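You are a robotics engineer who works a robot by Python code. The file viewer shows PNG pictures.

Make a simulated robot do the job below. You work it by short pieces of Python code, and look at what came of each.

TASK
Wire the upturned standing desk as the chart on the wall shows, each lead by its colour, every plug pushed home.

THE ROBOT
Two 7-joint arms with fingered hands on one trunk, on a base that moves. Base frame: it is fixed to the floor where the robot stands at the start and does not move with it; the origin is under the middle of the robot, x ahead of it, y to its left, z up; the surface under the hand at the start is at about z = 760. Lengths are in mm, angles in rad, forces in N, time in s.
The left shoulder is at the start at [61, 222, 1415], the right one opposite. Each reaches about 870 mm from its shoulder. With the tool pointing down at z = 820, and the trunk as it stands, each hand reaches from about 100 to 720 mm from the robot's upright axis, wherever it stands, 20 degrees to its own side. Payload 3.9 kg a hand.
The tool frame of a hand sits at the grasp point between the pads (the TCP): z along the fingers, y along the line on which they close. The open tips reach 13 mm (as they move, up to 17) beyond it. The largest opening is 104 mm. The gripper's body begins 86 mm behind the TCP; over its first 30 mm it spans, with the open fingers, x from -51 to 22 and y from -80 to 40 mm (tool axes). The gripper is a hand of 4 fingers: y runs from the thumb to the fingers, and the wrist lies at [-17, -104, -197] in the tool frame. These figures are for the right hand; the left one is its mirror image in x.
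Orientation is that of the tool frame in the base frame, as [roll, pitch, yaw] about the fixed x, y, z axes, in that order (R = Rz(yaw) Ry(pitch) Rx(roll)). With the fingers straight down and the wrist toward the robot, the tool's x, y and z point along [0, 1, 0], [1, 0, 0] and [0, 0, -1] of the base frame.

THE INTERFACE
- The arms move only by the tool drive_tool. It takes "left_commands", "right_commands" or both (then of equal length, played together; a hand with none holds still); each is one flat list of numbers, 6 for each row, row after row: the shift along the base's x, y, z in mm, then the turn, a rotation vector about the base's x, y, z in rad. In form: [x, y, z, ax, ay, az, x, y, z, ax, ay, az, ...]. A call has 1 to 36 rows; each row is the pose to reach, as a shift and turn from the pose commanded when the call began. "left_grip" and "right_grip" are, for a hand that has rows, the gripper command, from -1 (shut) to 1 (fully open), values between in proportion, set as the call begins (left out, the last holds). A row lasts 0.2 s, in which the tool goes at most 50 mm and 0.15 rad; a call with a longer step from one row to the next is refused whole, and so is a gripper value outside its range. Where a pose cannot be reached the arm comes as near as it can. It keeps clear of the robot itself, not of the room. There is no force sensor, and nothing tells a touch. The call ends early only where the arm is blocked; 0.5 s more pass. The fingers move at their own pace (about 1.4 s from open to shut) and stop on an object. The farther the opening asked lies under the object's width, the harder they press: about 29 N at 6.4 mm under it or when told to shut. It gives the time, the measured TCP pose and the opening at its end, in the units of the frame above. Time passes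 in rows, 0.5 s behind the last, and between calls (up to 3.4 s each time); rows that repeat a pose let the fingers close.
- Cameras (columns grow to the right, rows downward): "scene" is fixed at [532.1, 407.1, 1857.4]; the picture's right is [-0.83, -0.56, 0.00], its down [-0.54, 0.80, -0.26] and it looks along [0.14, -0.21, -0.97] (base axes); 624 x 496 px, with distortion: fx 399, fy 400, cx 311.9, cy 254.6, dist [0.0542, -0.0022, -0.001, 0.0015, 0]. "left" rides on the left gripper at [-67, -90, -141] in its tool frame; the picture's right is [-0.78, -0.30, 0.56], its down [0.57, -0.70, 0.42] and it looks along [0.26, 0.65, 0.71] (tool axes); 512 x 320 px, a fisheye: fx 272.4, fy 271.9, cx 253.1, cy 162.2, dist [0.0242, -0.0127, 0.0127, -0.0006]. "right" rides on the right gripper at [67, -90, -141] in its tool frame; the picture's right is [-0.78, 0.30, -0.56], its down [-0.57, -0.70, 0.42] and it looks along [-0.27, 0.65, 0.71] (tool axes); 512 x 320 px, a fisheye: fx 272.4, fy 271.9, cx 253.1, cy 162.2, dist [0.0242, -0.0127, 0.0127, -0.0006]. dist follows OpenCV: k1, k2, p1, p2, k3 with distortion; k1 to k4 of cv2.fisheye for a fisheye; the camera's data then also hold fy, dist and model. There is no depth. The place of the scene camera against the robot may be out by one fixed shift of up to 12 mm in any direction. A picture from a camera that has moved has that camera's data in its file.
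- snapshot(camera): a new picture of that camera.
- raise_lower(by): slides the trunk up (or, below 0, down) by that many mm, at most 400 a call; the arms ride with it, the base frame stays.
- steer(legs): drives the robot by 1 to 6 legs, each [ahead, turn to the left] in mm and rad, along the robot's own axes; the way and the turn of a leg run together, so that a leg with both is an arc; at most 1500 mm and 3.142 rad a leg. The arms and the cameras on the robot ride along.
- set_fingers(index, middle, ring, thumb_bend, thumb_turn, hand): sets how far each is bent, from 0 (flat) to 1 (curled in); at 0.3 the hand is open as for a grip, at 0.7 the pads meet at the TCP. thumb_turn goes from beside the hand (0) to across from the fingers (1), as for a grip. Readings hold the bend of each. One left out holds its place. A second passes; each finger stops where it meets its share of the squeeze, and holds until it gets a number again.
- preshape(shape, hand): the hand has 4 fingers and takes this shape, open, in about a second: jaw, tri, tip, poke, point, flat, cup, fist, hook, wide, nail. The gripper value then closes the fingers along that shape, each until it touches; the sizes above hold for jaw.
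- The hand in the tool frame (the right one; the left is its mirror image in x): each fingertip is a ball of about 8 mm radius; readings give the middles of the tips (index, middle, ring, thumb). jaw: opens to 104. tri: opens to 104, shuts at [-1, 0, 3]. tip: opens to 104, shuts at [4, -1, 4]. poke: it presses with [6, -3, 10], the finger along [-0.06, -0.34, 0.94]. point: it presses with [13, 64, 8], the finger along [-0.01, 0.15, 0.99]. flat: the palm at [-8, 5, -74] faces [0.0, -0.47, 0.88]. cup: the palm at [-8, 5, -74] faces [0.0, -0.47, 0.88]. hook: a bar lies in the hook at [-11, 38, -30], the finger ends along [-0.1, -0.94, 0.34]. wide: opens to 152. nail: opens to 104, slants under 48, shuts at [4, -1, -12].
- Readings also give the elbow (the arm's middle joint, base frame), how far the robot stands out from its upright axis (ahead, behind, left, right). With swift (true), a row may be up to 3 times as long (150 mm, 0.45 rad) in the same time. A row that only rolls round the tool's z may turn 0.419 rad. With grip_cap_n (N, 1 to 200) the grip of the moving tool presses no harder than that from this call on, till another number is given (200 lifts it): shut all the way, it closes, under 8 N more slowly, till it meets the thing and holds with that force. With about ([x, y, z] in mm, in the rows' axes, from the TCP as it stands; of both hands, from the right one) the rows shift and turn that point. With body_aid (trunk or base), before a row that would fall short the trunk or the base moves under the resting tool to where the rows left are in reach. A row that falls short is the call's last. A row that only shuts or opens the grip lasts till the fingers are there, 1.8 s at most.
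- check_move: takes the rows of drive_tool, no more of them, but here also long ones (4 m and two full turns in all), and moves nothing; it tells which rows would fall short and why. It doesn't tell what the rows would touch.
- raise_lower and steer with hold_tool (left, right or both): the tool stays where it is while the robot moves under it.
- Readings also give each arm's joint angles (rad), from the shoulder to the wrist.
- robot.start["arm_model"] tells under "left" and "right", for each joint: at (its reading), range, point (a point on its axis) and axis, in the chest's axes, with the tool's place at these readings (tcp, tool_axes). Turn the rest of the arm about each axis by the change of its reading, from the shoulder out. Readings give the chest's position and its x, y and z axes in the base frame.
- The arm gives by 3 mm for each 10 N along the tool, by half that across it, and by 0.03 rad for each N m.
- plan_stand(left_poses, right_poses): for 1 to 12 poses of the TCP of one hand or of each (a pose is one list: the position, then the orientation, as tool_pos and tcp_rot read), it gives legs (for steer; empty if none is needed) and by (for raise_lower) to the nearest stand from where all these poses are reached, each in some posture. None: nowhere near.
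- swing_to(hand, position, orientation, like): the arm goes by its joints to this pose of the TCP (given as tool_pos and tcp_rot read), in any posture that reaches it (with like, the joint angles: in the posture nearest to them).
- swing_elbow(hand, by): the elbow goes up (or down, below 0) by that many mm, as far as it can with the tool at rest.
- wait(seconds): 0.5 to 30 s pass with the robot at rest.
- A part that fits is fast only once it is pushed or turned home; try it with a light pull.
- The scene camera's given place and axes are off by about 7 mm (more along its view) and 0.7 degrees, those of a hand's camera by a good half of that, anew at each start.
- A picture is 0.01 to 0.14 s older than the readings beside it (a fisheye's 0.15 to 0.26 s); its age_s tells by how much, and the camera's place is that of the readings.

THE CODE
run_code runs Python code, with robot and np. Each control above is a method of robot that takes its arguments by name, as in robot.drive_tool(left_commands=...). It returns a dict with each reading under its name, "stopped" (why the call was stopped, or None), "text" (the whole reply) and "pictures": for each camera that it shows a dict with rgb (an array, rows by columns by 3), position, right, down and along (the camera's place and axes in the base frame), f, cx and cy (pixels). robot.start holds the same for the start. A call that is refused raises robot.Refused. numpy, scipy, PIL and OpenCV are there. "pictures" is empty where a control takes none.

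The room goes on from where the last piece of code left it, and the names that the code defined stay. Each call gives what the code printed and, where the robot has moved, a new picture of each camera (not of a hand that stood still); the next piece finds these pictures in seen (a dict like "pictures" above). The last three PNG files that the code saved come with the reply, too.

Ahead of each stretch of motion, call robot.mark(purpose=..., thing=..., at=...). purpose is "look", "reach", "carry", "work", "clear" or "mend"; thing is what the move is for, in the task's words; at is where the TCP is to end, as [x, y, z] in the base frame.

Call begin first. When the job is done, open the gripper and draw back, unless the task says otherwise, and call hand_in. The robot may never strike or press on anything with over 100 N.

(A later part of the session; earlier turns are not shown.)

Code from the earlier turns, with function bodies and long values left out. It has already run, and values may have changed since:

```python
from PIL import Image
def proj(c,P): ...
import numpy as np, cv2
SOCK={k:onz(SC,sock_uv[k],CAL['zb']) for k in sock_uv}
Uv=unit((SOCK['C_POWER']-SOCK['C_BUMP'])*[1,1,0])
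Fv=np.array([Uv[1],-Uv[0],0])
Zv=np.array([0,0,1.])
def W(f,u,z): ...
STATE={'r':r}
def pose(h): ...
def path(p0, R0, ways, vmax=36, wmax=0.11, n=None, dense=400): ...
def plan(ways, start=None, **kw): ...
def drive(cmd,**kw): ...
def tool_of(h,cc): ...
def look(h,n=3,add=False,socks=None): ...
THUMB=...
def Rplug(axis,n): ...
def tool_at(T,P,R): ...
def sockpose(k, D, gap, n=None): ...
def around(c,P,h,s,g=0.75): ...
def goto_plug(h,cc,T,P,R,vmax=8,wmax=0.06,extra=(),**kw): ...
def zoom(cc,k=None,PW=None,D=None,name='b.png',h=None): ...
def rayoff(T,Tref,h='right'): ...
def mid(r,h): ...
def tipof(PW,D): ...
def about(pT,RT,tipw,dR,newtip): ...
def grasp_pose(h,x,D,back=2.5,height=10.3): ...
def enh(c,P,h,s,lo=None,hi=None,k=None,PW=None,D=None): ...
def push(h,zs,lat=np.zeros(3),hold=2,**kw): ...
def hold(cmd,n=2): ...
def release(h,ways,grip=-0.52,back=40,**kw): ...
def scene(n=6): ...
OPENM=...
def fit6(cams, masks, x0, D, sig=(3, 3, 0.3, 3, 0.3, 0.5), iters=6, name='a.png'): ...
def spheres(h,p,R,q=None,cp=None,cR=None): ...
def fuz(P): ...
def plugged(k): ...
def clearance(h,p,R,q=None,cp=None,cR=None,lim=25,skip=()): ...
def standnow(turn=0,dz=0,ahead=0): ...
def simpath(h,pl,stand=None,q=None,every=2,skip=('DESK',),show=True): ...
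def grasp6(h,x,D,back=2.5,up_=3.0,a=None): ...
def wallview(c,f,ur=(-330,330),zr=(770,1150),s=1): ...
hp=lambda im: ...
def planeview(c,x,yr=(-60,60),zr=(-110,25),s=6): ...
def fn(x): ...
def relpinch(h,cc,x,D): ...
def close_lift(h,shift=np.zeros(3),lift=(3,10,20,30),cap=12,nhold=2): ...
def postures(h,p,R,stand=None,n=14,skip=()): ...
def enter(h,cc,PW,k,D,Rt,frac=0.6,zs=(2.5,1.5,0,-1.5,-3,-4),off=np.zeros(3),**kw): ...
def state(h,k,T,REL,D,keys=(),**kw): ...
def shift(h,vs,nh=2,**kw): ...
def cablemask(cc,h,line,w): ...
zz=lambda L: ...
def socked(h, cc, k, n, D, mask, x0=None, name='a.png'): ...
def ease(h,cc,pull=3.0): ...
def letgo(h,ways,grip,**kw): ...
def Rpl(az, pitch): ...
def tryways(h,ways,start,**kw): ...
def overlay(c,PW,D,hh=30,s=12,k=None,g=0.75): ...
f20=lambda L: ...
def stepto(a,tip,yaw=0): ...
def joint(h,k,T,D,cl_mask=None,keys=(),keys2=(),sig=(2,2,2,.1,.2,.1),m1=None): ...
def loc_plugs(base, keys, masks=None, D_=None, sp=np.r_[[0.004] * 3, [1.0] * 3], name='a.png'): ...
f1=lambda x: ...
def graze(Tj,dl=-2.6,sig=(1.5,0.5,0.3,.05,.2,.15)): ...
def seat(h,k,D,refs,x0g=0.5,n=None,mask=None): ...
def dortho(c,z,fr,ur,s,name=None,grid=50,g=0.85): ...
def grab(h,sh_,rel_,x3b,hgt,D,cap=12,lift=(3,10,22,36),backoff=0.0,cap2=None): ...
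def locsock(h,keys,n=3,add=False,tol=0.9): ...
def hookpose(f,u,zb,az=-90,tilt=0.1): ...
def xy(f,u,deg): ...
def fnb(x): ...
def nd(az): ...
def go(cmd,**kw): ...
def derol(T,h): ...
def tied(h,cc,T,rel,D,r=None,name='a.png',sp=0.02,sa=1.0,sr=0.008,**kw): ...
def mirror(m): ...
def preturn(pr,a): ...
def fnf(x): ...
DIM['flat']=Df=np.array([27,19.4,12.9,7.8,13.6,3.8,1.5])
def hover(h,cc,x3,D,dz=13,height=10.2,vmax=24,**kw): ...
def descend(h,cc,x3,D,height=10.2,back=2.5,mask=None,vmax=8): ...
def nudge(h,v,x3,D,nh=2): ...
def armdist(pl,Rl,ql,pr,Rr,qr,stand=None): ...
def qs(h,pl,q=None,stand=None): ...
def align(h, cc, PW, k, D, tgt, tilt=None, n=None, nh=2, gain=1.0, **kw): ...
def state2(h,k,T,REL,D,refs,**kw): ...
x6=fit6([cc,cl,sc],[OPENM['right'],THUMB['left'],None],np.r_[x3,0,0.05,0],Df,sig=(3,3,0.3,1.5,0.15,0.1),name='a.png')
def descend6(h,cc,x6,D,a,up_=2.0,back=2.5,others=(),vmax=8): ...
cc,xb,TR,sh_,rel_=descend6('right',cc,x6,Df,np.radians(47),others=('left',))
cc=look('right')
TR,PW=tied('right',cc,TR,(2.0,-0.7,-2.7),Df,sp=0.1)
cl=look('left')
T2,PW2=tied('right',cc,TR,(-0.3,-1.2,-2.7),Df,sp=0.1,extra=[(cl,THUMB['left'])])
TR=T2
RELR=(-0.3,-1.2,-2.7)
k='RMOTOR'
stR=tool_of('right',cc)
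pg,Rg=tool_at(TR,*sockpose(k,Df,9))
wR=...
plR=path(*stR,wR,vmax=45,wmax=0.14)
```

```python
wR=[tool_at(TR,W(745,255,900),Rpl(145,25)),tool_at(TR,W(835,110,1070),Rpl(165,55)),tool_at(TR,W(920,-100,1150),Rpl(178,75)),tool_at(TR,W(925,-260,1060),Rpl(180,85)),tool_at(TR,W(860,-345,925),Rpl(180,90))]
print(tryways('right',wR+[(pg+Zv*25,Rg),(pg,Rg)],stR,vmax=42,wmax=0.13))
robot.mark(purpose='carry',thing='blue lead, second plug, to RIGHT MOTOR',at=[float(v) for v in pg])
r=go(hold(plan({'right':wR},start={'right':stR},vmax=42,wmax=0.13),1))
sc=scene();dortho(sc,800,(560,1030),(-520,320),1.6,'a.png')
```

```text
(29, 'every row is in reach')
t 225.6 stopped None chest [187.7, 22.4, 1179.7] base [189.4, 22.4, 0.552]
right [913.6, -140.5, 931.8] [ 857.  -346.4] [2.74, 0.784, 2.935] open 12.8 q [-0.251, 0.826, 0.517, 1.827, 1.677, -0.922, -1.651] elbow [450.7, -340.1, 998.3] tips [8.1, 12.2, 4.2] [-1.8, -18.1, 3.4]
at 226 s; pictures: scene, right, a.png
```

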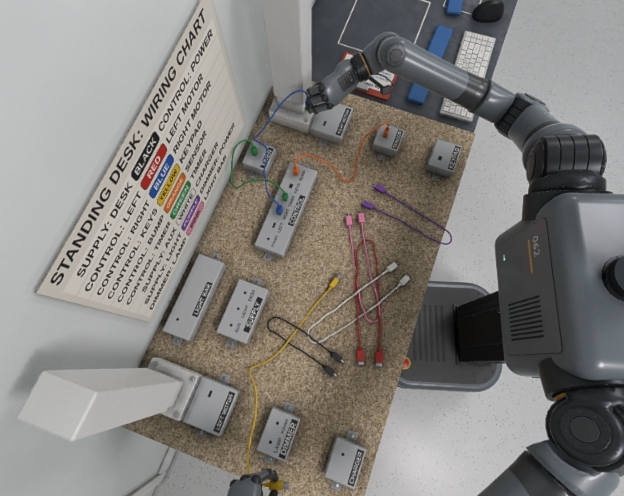

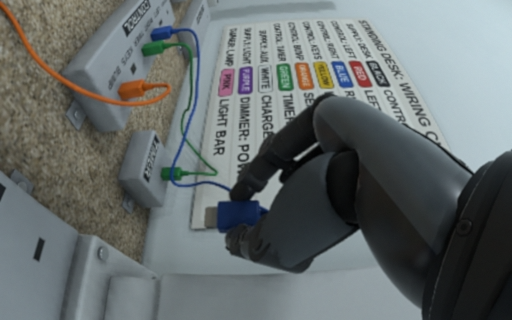

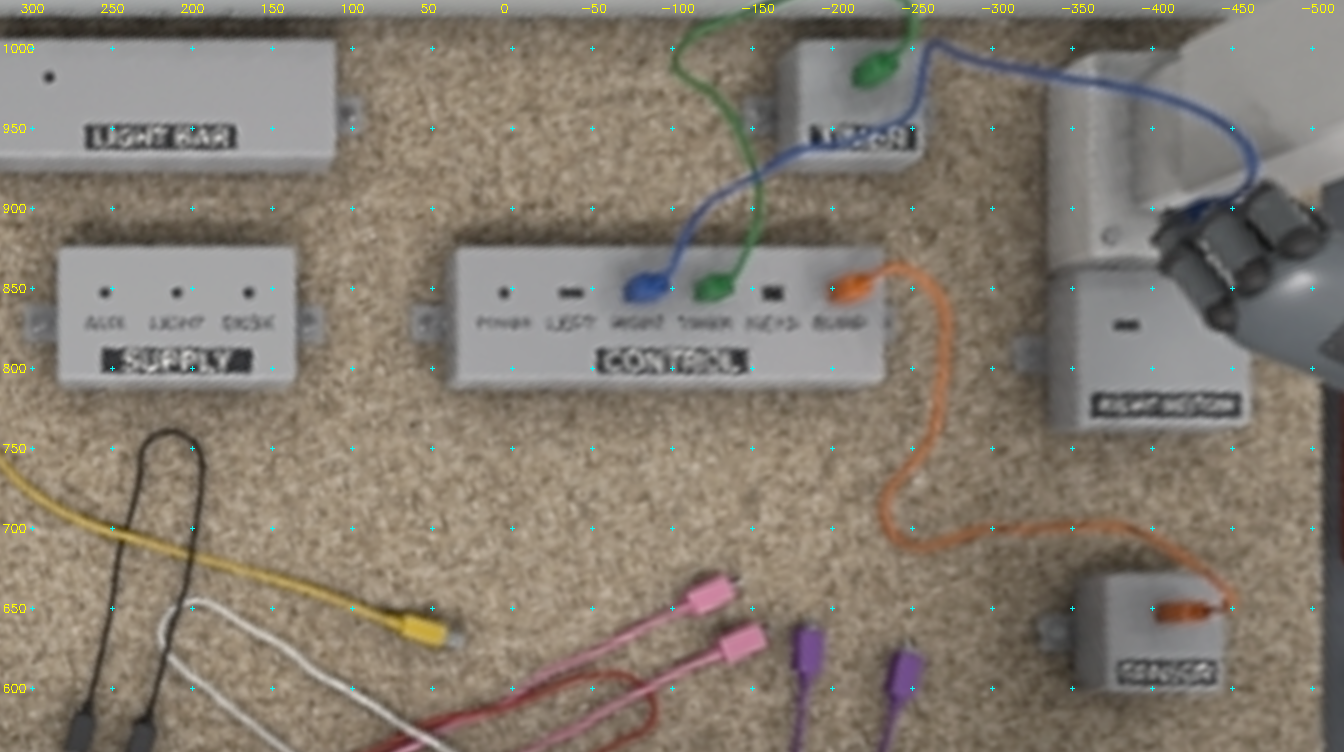

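```python
cc=locsock('right',['RMOTOR']);TR,PW=tied('right',cc,TR,RELR,Df,sp=0.05)
stR=tool_of('right',cc);pg,Rg=tool_at(TR,*sockpose(k,Df,8))
wR=[(pg+Zv*30+Uv*6+Fv*4,Rg),(pg,Rg)];plR=path(*stR,wR,vmax=24);simpath('right',plR,every=3)
r=go(hold(plan({'right':wR},start={'right':stR},vmax=24),2));STATE['cmd']=(pg,Rg)
cc,TR,PW=state('right',k,TR,RELR,Df,keys=['RMOTOR'],sp=0.05)
```

```text
{'RMOTOR': ([-0.61, 0.35], [-0.44, -0.45], 5.4)}
right matches 127 med 0.11 d [-0.001   0.0023 -0.0025 -0.6618  0.2609  0.2944]
in hand change [ 0.074 -0.11   0.055 -0.007 -0.039  0.001] sd [0.059 0.1   0.166 0.008 0.009 0.005] rms [8.7]
rel [-0.33 -1.29 -2.64]
0 [ 853. -351.  924.] [-0.25  0.79  0.53  1.82  1.67 -0.94 -1.68] e 0 elb [ 353. -429.  989.] {}
3 [ 831. -377.  873.] [-0.28  0.68  0.58  1.74  1.71 -1.   -1.89] e 0 elb [ 333. -411.  969.] {}
6 [ 824. -387.  830.] [-0.25  0.6   0.59  1.64  1.71 -1.04 -2.03] e 0 elb [ 334. -394.  954.] {'RMOTORBOX': ('th1', 19), 'P_SENSOR': ('cam', 24), 'Q_SENSOR': ('cam', 24)}
t 228.5 stopped None chest [188.5, 20.7, 1179.7] base [189.4, 22.4, 0.552]
right [890.0, -188.7, 829.8] [ 823.  -387.9] [2.728, 0.814, 2.929] open 12.1 q [-0.291, 0.668, 0.543, 1.642, 1.782, -0.981, -2.037] elbow [415.8, -322.8, 967.0] tips [8.1, 12.2, 4.2] [-0.8, -18.0, 3.3]
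{'RMOTOR': ([0.27, -0.41], [0.54, 0.49], 5.0)}
right matches 68 med 0.13 d [-0.0012  0.0005 -0.0016 -1.3115  1.0437  0.396 ]
lag (tool - command) [ 0.24 -1.42 -1.49] [-0.004  0.008  0.001]
in hand change [ 0.199 -0.126 -0.124 -0.006 -0.023 -0.037] sd [0.058 0.1   0.162 0.008 0.009 0.006] rms [4.7]
rel [-0.12 -1.31 -2.83]
TIP [-0.61 -0.52  5.96] [-0.031  0.033 -0.004]
at 229 s; pictures: scene, right, a.png, b.png
```

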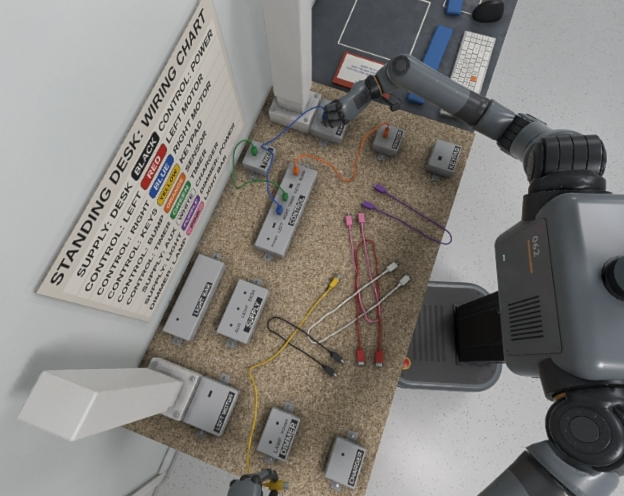

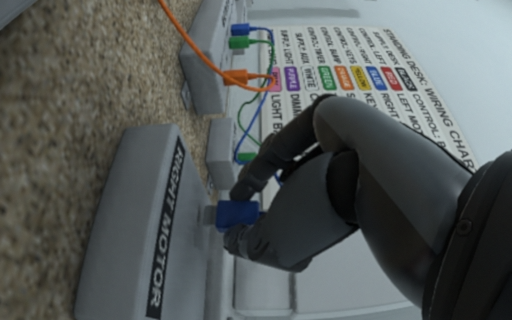

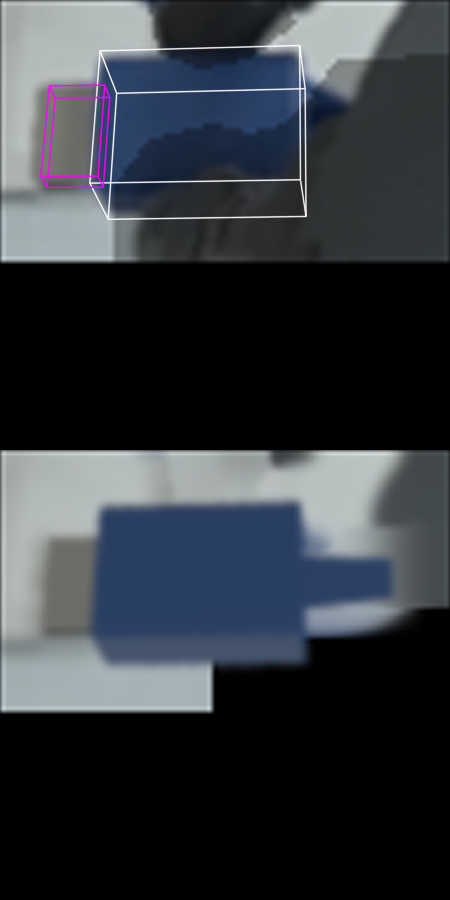

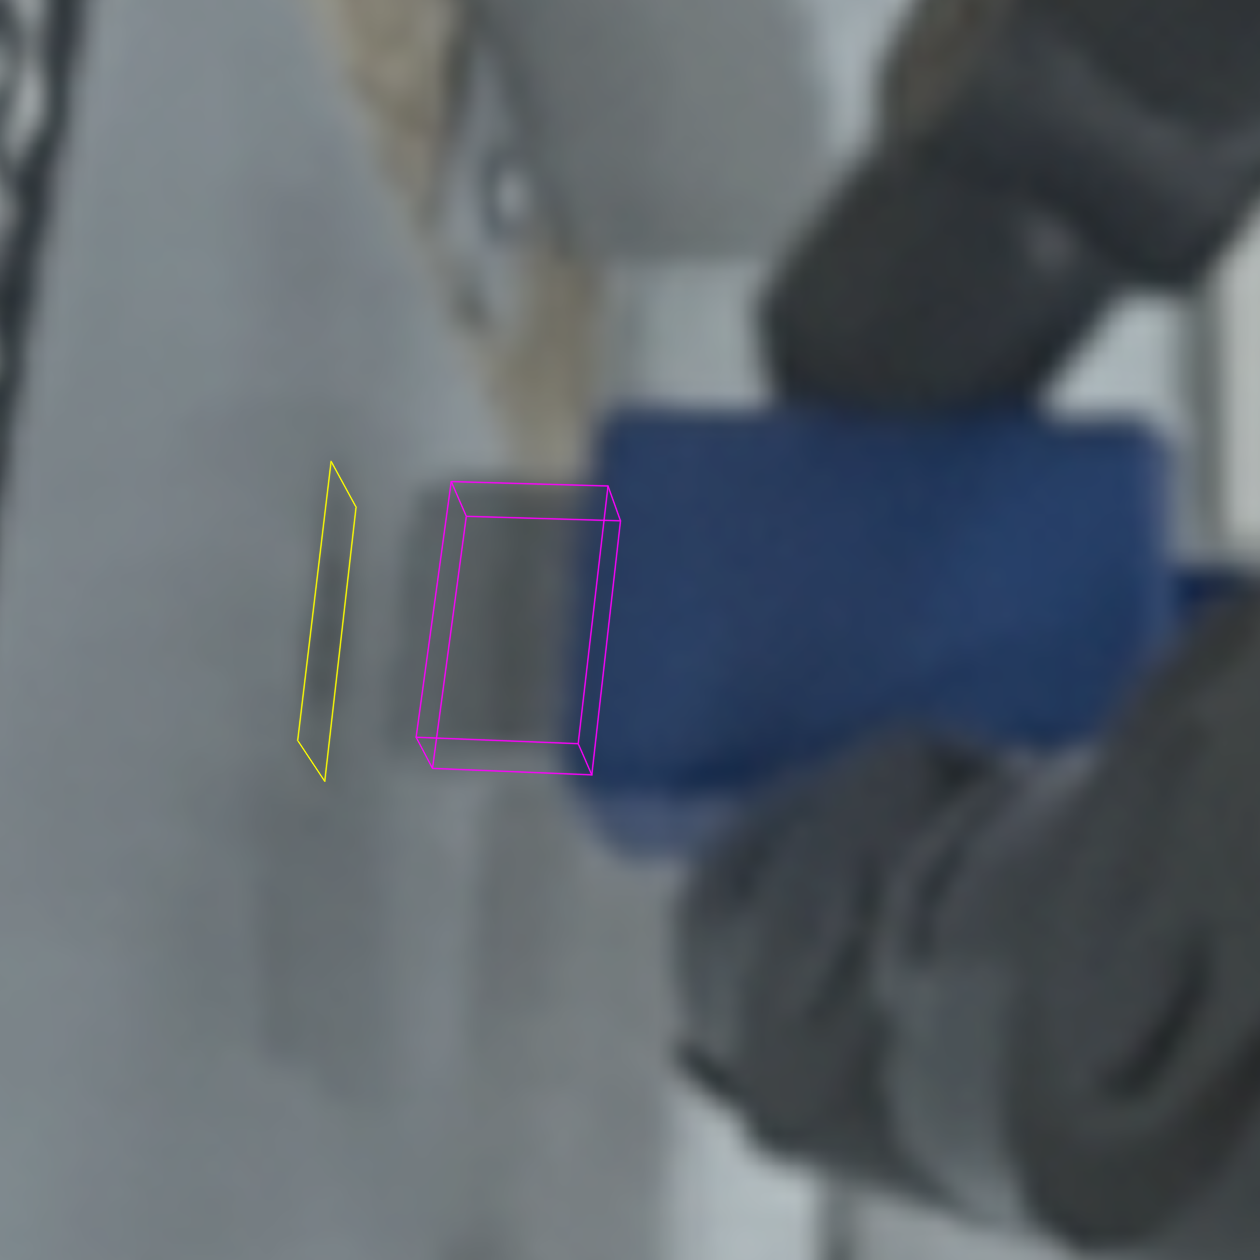

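```python
ph,Rh=tool_at(TR,*sockpose(k,Df,-Df[3]))
robot.mark(purpose='work',thing='blue plug into RIGHT MOTOR',at=[float(v) for v in ph])
r=shift('right',[W(0.6,0.6,-1.8),W(0.9,0.9,-3.4)],nh=2)
cc,TR,PW=state('right',k,TR,RELR,Df,keys=[])
```

```text
t 229.4 stopped None chest [188.4, 20.6, 1179.7] base [189.4, 22.4, 0.552]
right [889.7, -186.3, 827.6] [ 823.2 -385.4] [2.719, 0.822, 2.922] open 13.2 q [-0.291, 0.658, 0.545, 1.639, 1.785, -0.979, -2.053] elbow [413.4, -320.6, 968.0] tips [8.1, 12.2, 4.2] [-2.5, -17.4, 2.9]
right matches 64 med 0.14 d [-0.0018  0.     -0.0021 -1.1455  0.6589 -0.1251]
lag (tool - command) [-1.19 -0.54 -0.86] [-0.002 -0.001  0.001]
in hand change [ 0.532 -0.232 -0.228 -0.005  0.004  0.039] sd [0.064 0.1   0.162 0.008 0.008 0.005] rms [5.3]
rel [ 0.19 -1.42 -2.93]
TIP [-0.32  0.62  3.68] [-0.018 -0.004 -0.004]
at 229 s; pictures: scene, b.png
```

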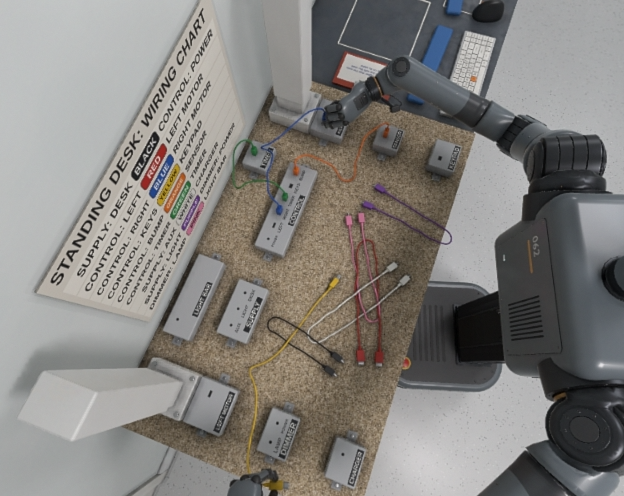

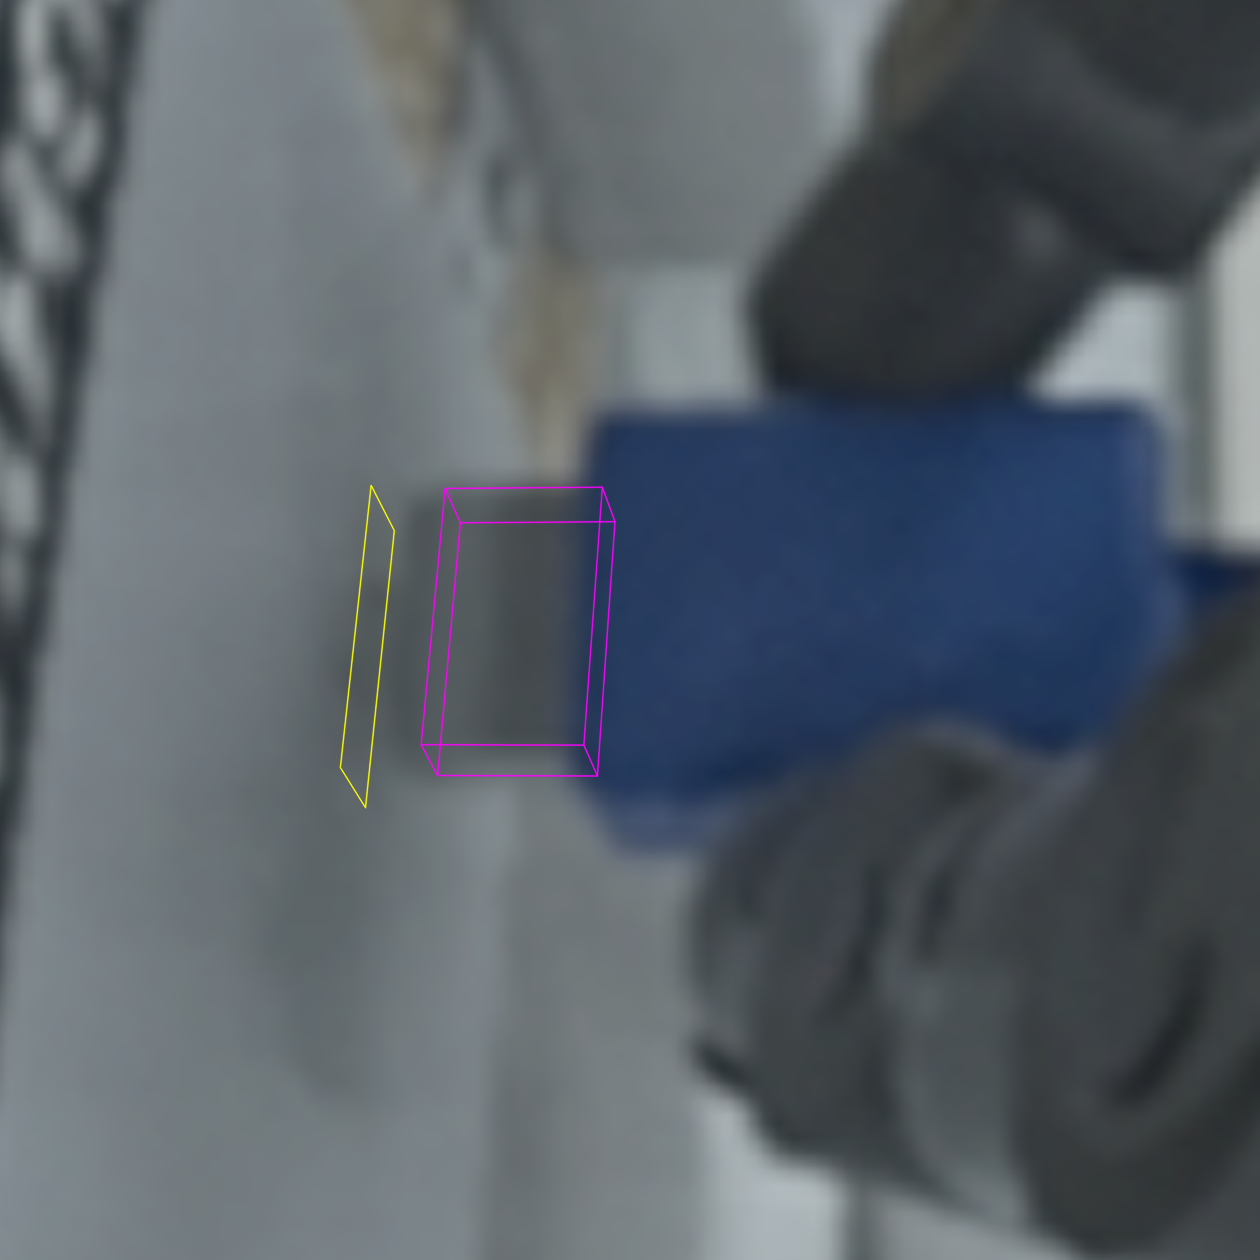

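```python
r=shift('right',[W(0.5,-0.2,-2.2),W(0.6,-0.3,-4.4),W(0.7,-0.3,-6.4)],nh=2)
cc,TR,PW=state('right',k,TR,RELR,Df,keys=[])
```

```text
t 230.8 stopped None chest [188.3, 22.7, 1180.4] base [189.4, 22.4, 0.552]
right [889.9, -186.0, 822.7] [ 823.5 -385.2] [2.716, 0.824, 2.919] open 12.8 q [-0.284, 0.651, 0.539, 1.625, 1.785, -0.979, -2.068] elbow [415.9, -318.2, 966.0] tips [8.1, 12.2, 4.2] [-3.1, -16.2, 1.6]
right matches 58 med 0.12 d [ 0.0006 -0.     -0.0031 -0.9273  1.0117 -0.2093]
lag (tool - command) [-1.4   0.09  1.03] [-0.002 -0.004  0.001]
in hand change [ 0.416  0.047  0.013 -0.003 -0.027  0.054] sd [0.055 0.087 0.144 0.008 0.011 0.006] rms [4.5]
rel [-0.02 -1.15 -2.69]
TIP [-0.84 -0.05  0.09] [-0.043 -0.058 -0.001]
at 231 s; pictures: scene, right, b.png
```

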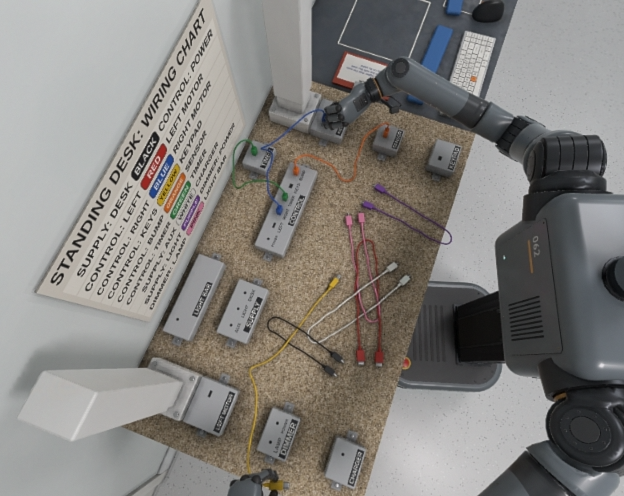

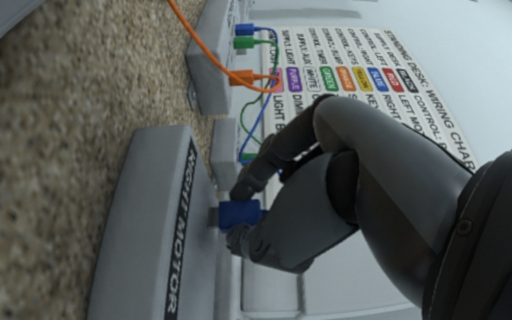

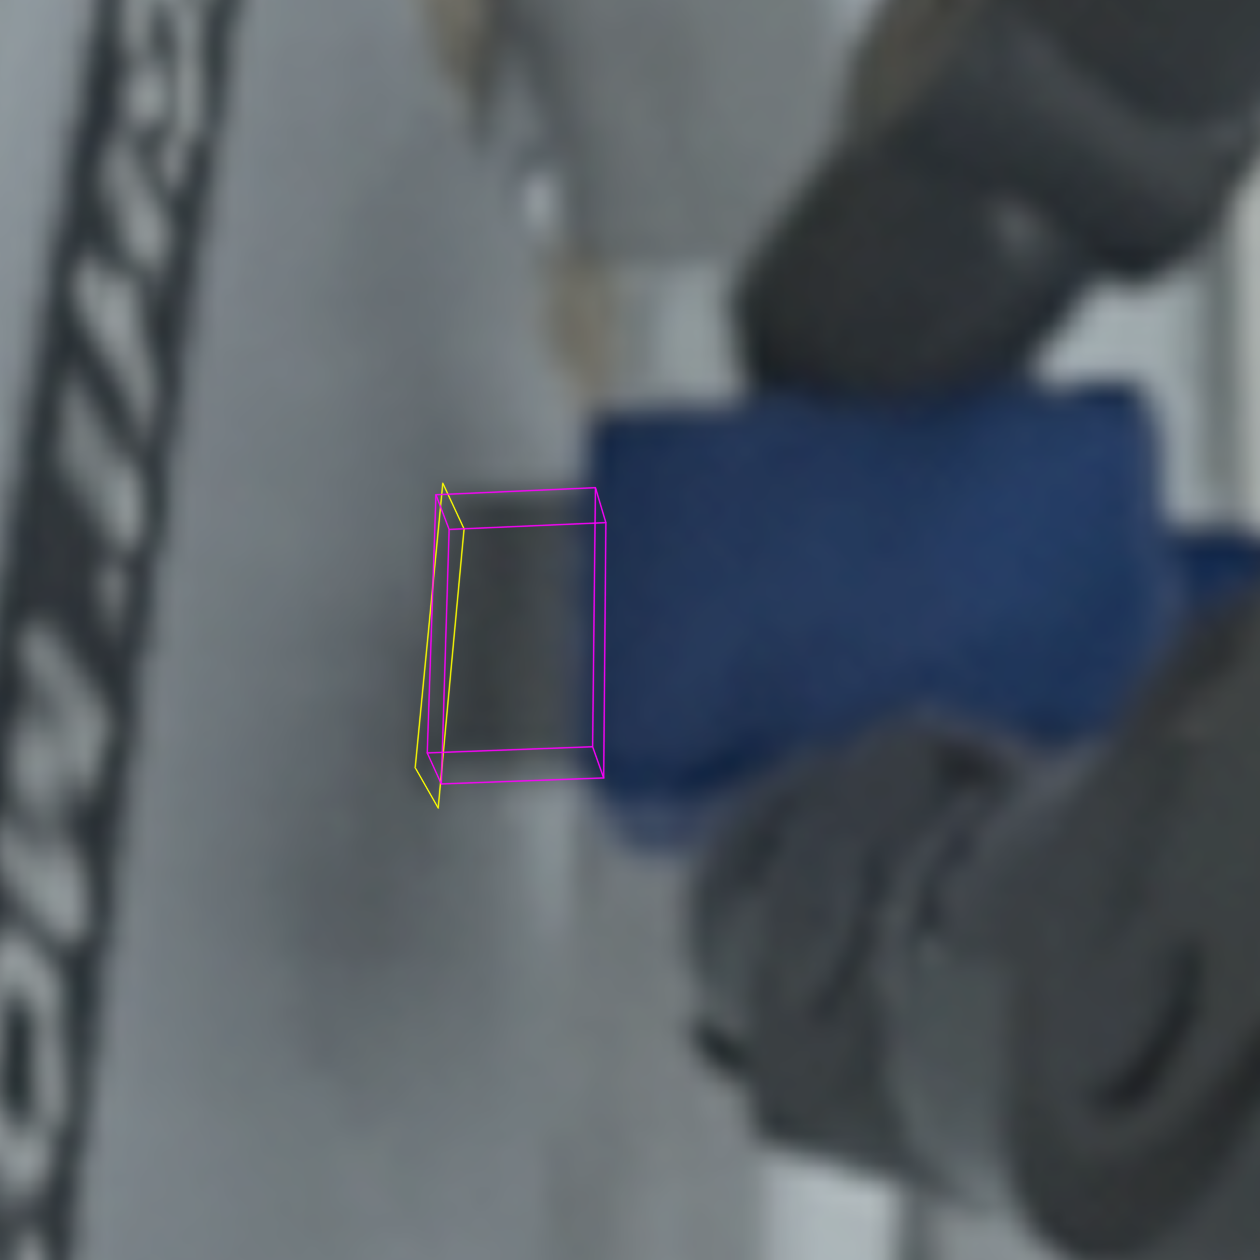

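```python
r=shift('right',[W(0.4,-1.4,-0.5),W(0.6,-2.0,-3),W(0.7,-2.6,-5.5),W(0.8,-3.2,-8)],nh=2,grip_cap_n=19)
cc,xs=seat('right',k,Df,[],x0g=5)
```

```text
t 232.1 stopped None chest [185.2, 22.8, 1179.9] base [189.4, 22.4, 0.552]
right [890.2, -185.9, 818.6] [ 823.8 -385.2] [2.711, 0.825, 2.917] open 11.4 q [-0.272, 0.646, 0.539, 1.6, 1.791, -0.986, -2.091] elbow [420.5, -314.7, 964.8] tips [8.2, 13.3, 5.2] [-4.3, -14.2, 1.2]
right matches 57 med 0.12 d [ 0.0004 -0.0003 -0.0029 -1.2904  0.8266  0.392 ]
gap 5.8 rest [-0.036  0.08  -0.002  0.111  0.   ] rms 5.6
lag [-1.27  3.13  4.8 ]
at 232 s; pictures: scene, right, a.png, b.png
```

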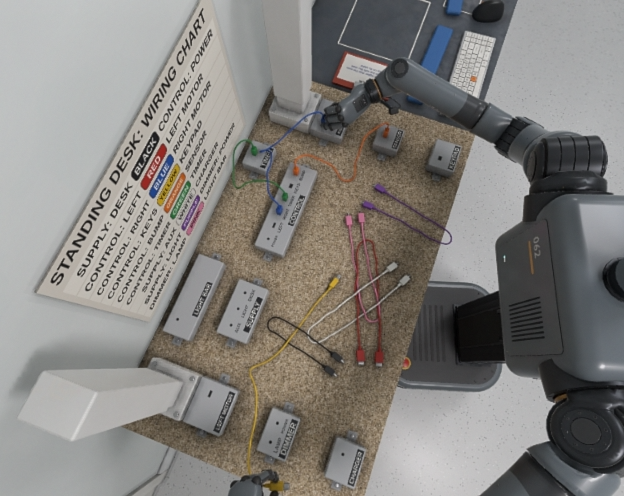

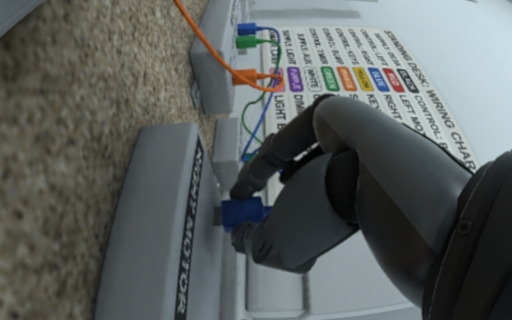

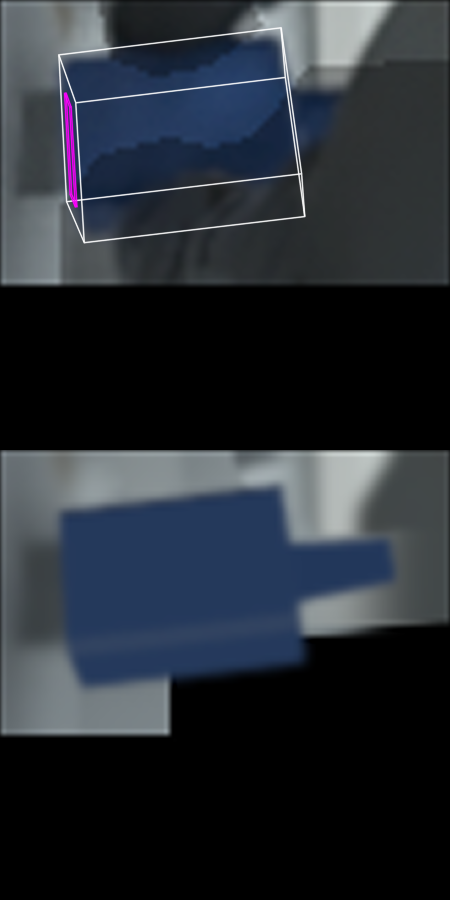

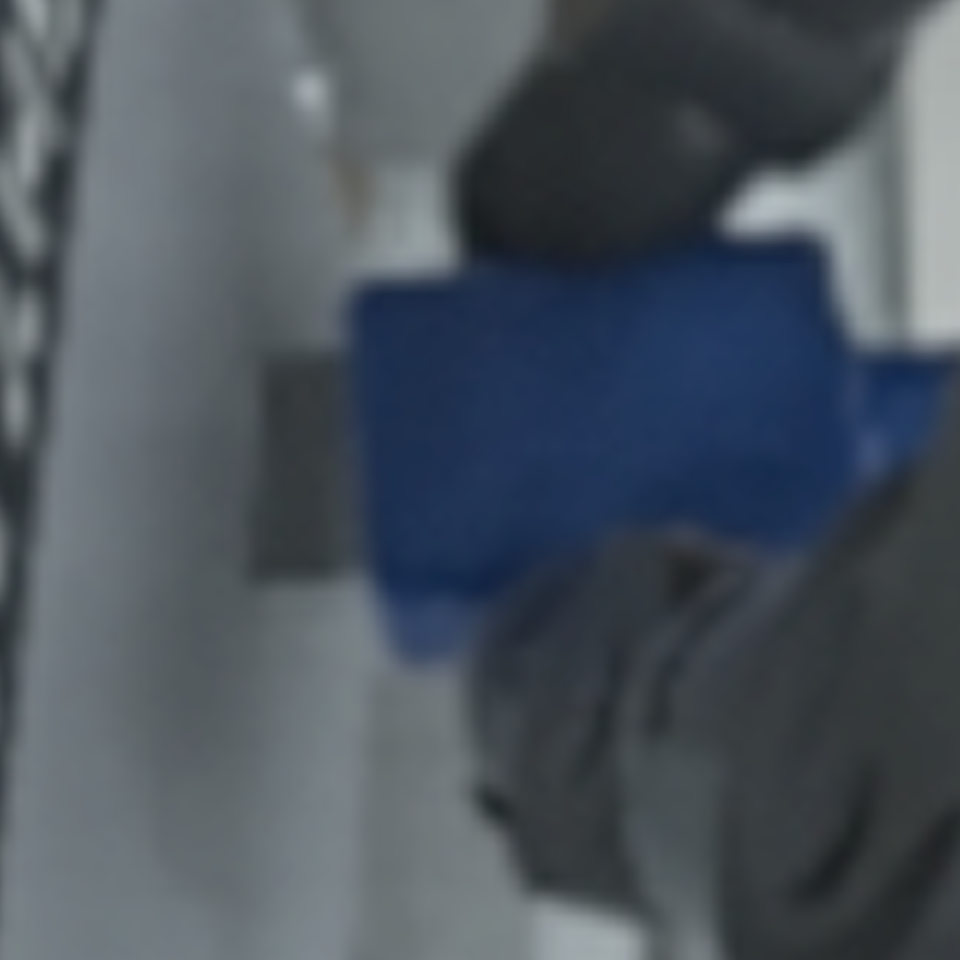

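```python
r=shift('right',[W(0.3,-2.8,-0.3),W(0.6,-4.0,-3),W(0.9,-4.8,-6),W(1.2,-5.5,-9.5)],nh=2,grip_cap_n=24)
cc,xs=seat('right',k,Df,[],x0g=1)
```

```text
t 233.4 stopped None chest [185.9, 23.4, 1179.8] base [189.4, 22.4, 0.552]
right [892.0, -190.7, 811.6] [ 824.5 -390.3] [2.703, 0.828, 2.912] open 10.9 q [-0.255, 0.642, 0.546, 1.557, 1.806, -1.005, -2.128] elbow [422.0, -313.9, 958.6] tips [7.6, 14.0, 5.0] [-2.7, -11.1, 0.7]
right matches 62 med 0.12 d [-0.0006 -0.0001 -0.0024 -0.7508  0.8274 -0.0614]
gap 1.29 rest [ 0.173 -0.182 -0.045  0.028  0.005] rms 6.4
lag [-2.78  3.59  8.19]
at 233 s; pictures: scene, right, a.png, b.png
```

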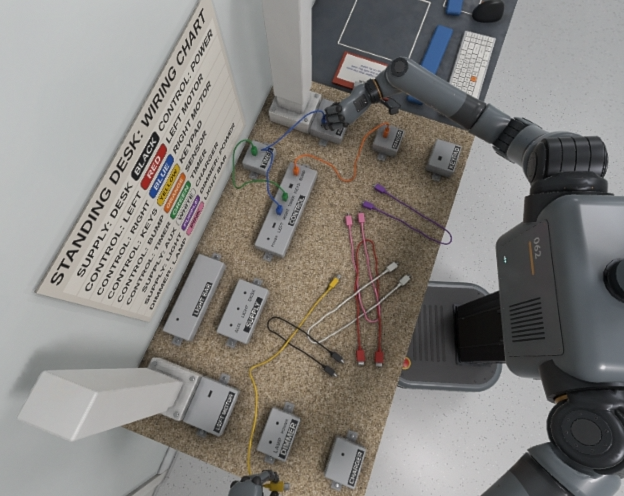

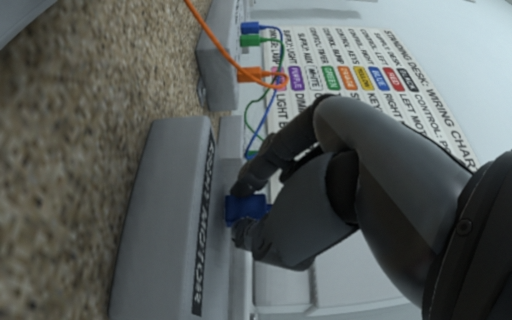

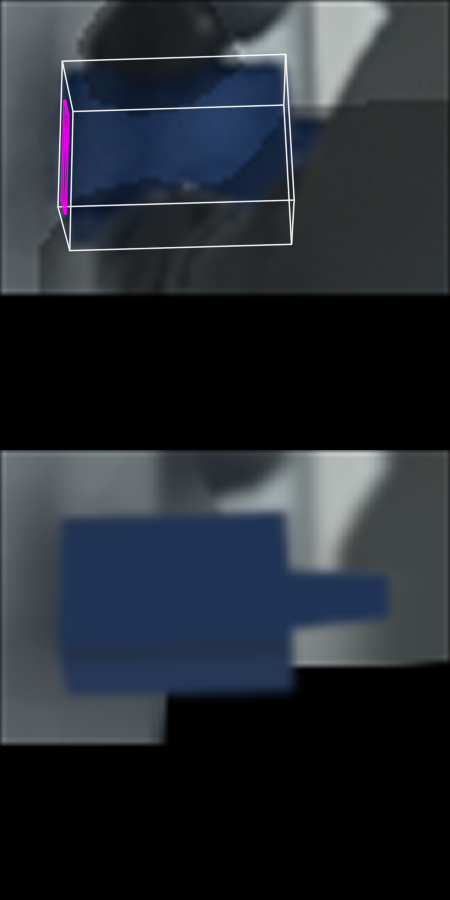

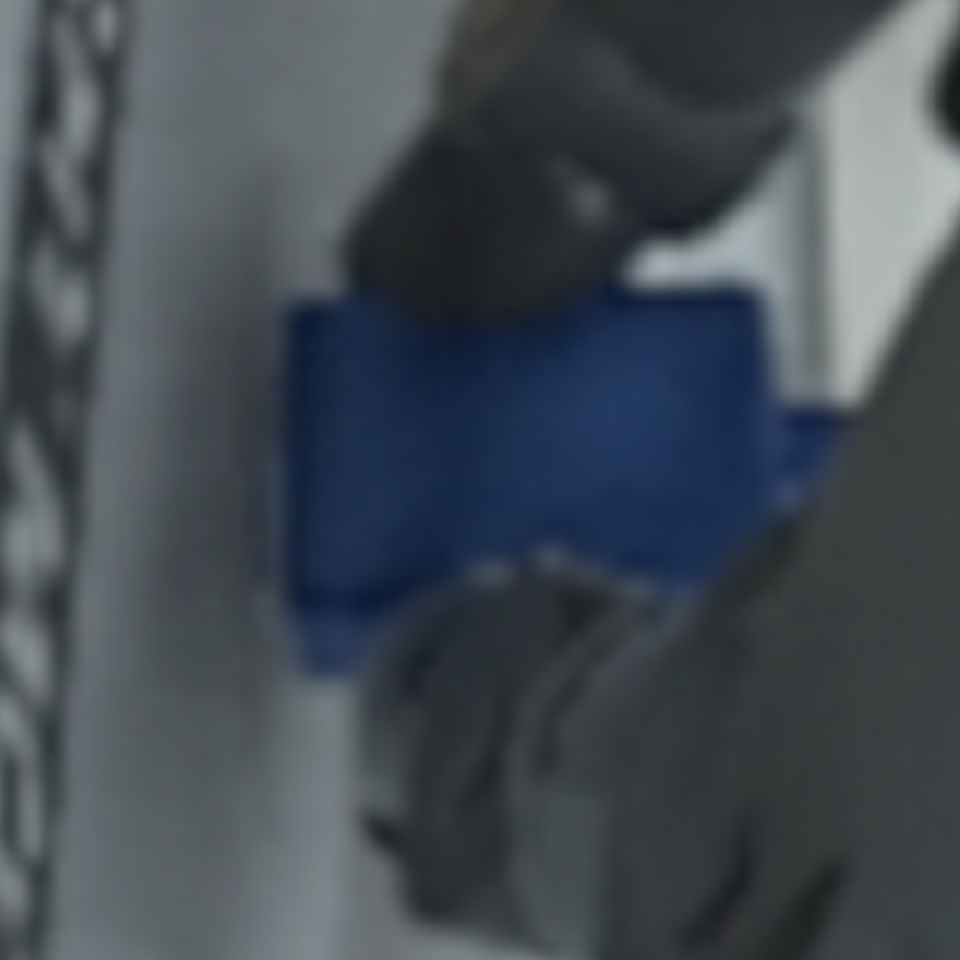

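```python
r=shift('right',[W(-0.6,-0.8,-1.5),W(-1.0,-1.4,-3.2)],nh=2)
cc,xs=seat('right',k,Df,[],x0g=0.6)
```

```text
t 234.4 stopped None chest [185.7, 23.2, 1179.8] base [189.4, 22.4, 0.552]
right [892.0, -191.4, 809.7] [ 824.3 -390.9] [2.699, 0.826, 2.911] open 10.8 q [-0.253, 0.639, 0.548, 1.546, 1.81, -1.011, -2.136] elbow [422.6, -312.2, 958.1] tips [7.6, 14.0, 5.0] [-4.8, -10.0, 1.2]
right matches 57 med 0.11 d [-0.0023  0.001  -0.0029  0.031   0.8233  0.0354]
gap 0.62 rest [ 0.065 -0.127 -0.034 -0.014  0.002] rms 6.3
lag [-1.77  4.28  9.97]
at 234 s; pictures: scene, a.png, b.png
```

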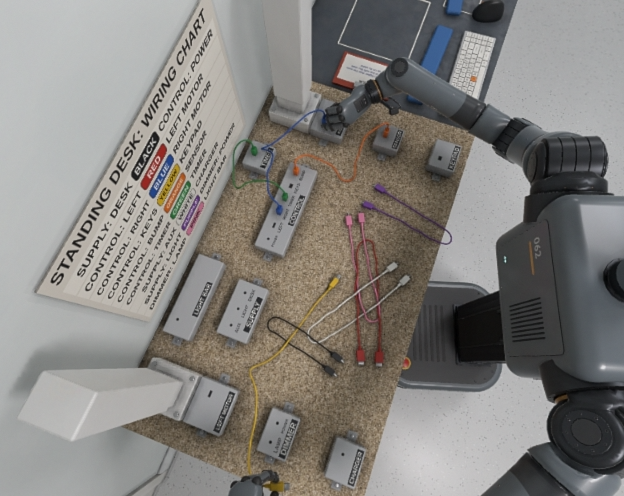

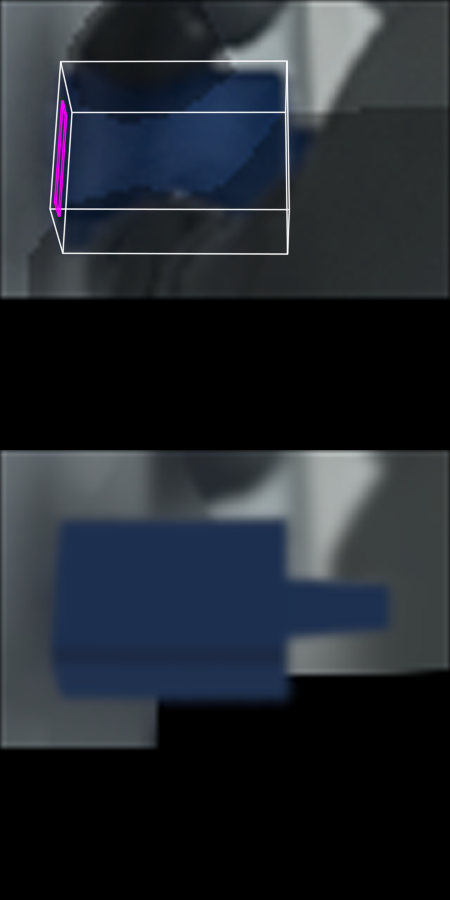

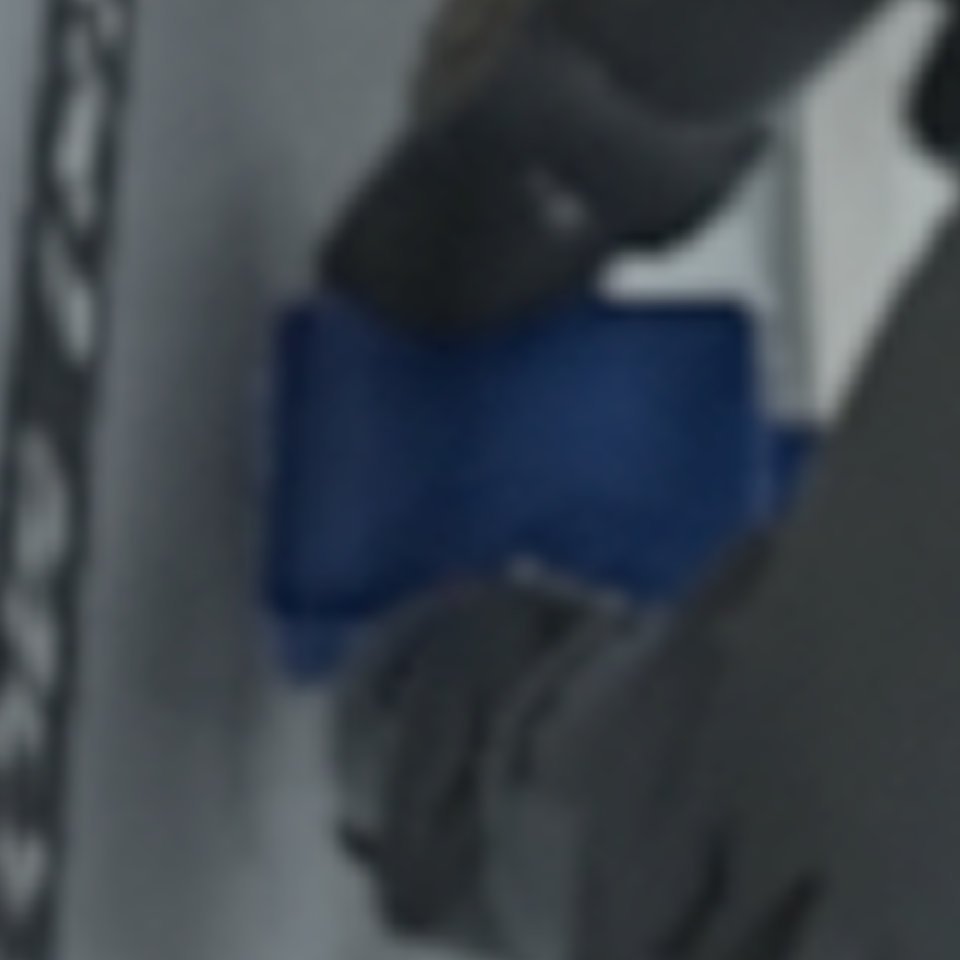

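```python
r=ease('right',cc,pull=3.5)
cc,xs=seat('right',k,Df,[],x0g=0.6)
```

```text
t 235.5 stopped None chest [189.3, 21.8, 1181.2] base [189.4, 22.4, 0.552]
right [891.3, -191.2, 811.0] [ 823.7 -390.6] [2.716, 0.818, 2.92] open 10.4 q [-0.271, 0.642, 0.546, 1.583, 1.792, -1.0, -2.101] elbow [416.7, -316.2, 959.8] tips [7.6, 14.0, 5.0] [-4.2, -11.5, 0.7]
right matches 64 med 0.14 d [-0.0018  0.0019 -0.0006 -1.6317  0.4906  0.3564]
gap 0.76 rest [ 0.078 -0.11  -0.007  0.014  0.006] rms 7.0
lag [-1.02  0.82 -3.09]
at 236 s; pictures: scene, a.png, b.png
```

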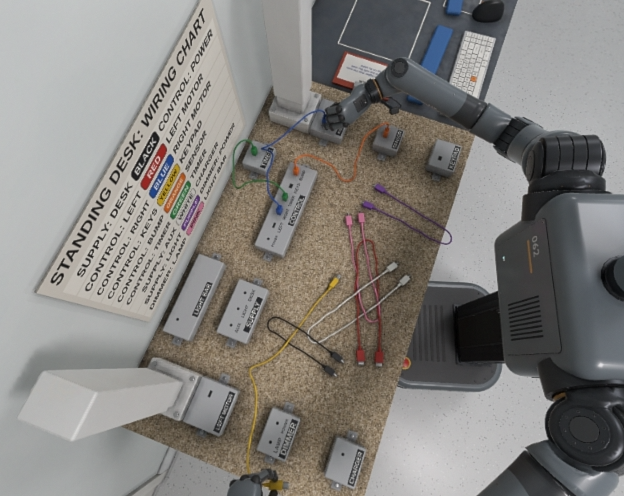

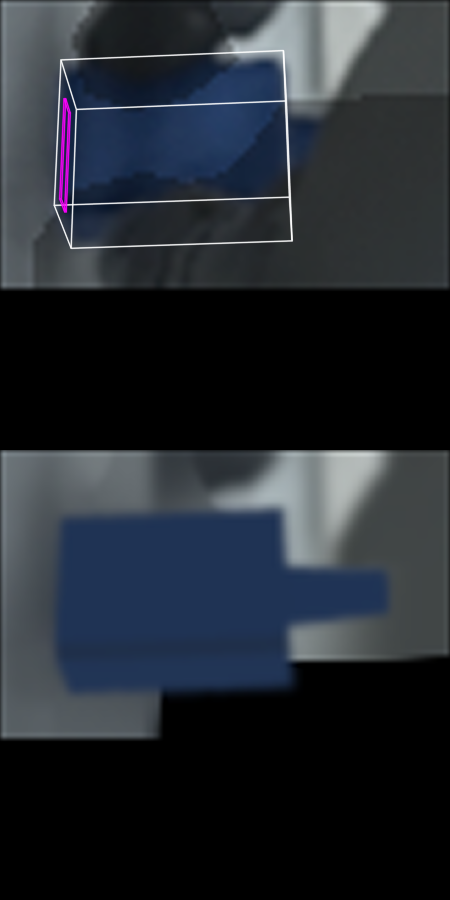

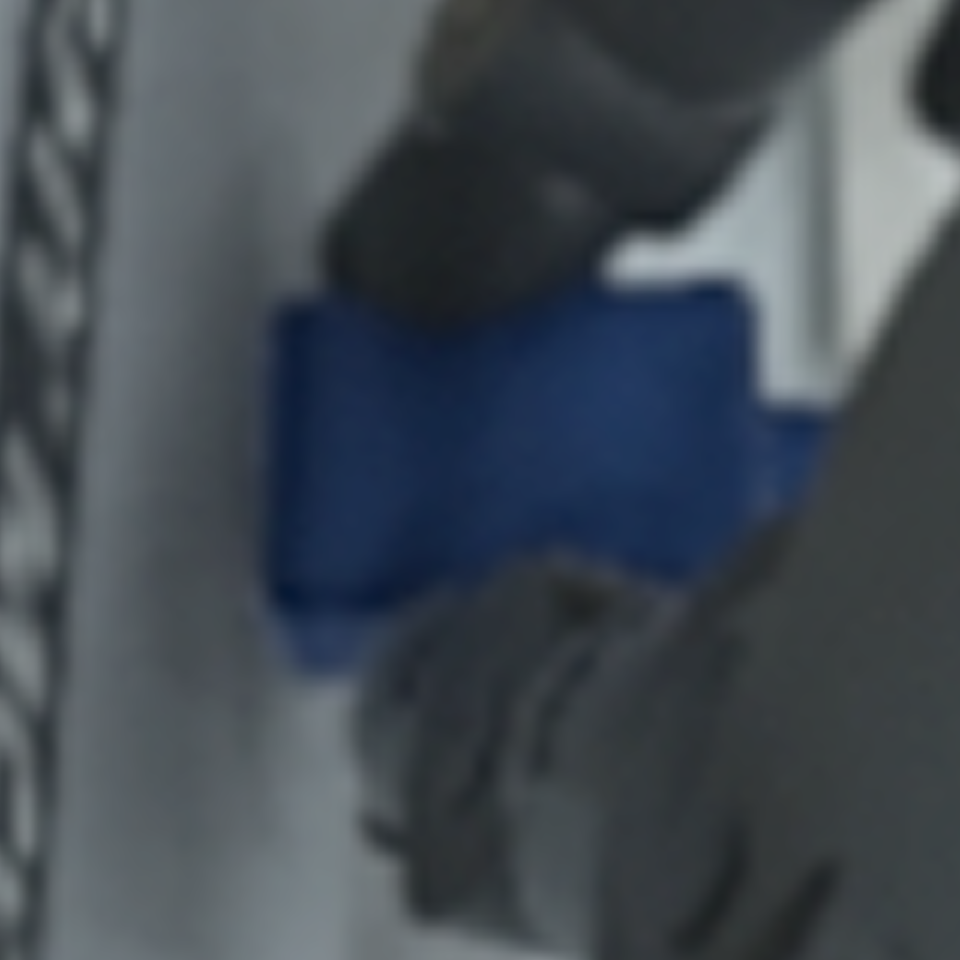

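```python
cc=look('right',n=10)
def fingermask(cc,P,col,hh=40):
    # everything round the plug that is dark and colourless (the fingers), grown a little
    im=cv2.GaussianBlur(cc['rgb'].astype(np.float32),(0,0),0.7);sat=im.max(2)-im.min(2)
    return im,sat
print(THUMB['right'].dtype,THUMB['right'].mean(),THUMB['right'][240,280],THUMB['right'][50,50])
for refs in ([],['C_BUMP','C_TIMER']):
    c2=loc_plugs(cc,refs,OPENM['right'],sp=np.r_[[0.002]*3,[0.4]*3]) if refs else cc
    xs=socked('right',c2,k,-Fv,Df,THUMB['right'],x0=np.array([0.6,0,0,0,0,0.]),name=None)
P0=(SOCK[k]+Zv*(Df[0]/2+0.3),Rplug(-Zv,-Fv));Dz=Df.copy();Dz[3]=0.1
Image.fromarray(np.hstack([enh(cc,P0[0],32,12,PW=None),overlay(cc,(P0[0]-P0[1][:,0]*0,P0[1]),Dz,32,12,g=0.55)])).save('a.png')
# blue-ness profile along the plug's axis on its front face
zz=np.arange(-4,32,0.25);im=cc['rgb'].astype(np.float32);bl=im[...,2]-im[...,0]
for u_ in (-3,0,3,6):
    P=SOCK[k]+W(-Df[2]/2,u_,0)+Zv*zz[:,None];uv=proj(cc,P).astype(np.float32);v=cv2.remap(bl,uv[:,0][None],uv[:,1][None],cv2.INTER_CUBIC)[0]
    lo=v[:6].mean();hi=np.median(v[(zz>3)&(zz<6)]);z0=zz[np.argmax(v>(lo+hi)/2)]
    hi2=np.median(v[(zz>21)&(zz<24)]);print(u_,'bottom',z0,np.round(v[(zz>=25)&(zz<=31)][::2]))
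```

```text
right matches 62 med 0.13 d [-0.0022  0.0011 -0.0012 -1.3565  0.4879  0.1061]
bool 0.960064697265625 False True
gap 0.9 rest [ 0.108 -0.122 -0.017  0.013 -0.007] rms 6.7
C_BUMP [-0.12 -0.36] 12.0
C_TIMER [-0.21 -0.94] 10.0
[-0.0013  0.0003  0.0002  0.0288  0.0617  0.0654]
gap 0.93 rest [ 0.17  -0.159 -0.014  0.003  0.008] rms 6.8
-3 bottom 1.5 [43. 43. 43. 43. 43. 44. 44. 45. 46. 47. 44. 37. 28.]
0 bottom 1.25 [44. 43. 43. 43. 42. 41. 38. 36. 34. 35. 35. 34. 30.]
3 bottom 0.75 [43. 42. 42. 41. 38. 33. 28. 23. 19. 17. 16. 15. 13.]
6 bottom 1.0 [46. 45. 44. 43. 39. 34. 28. 23. 18. 16. 15. 14. 12.]
at 236 s; pictures: a.png
```

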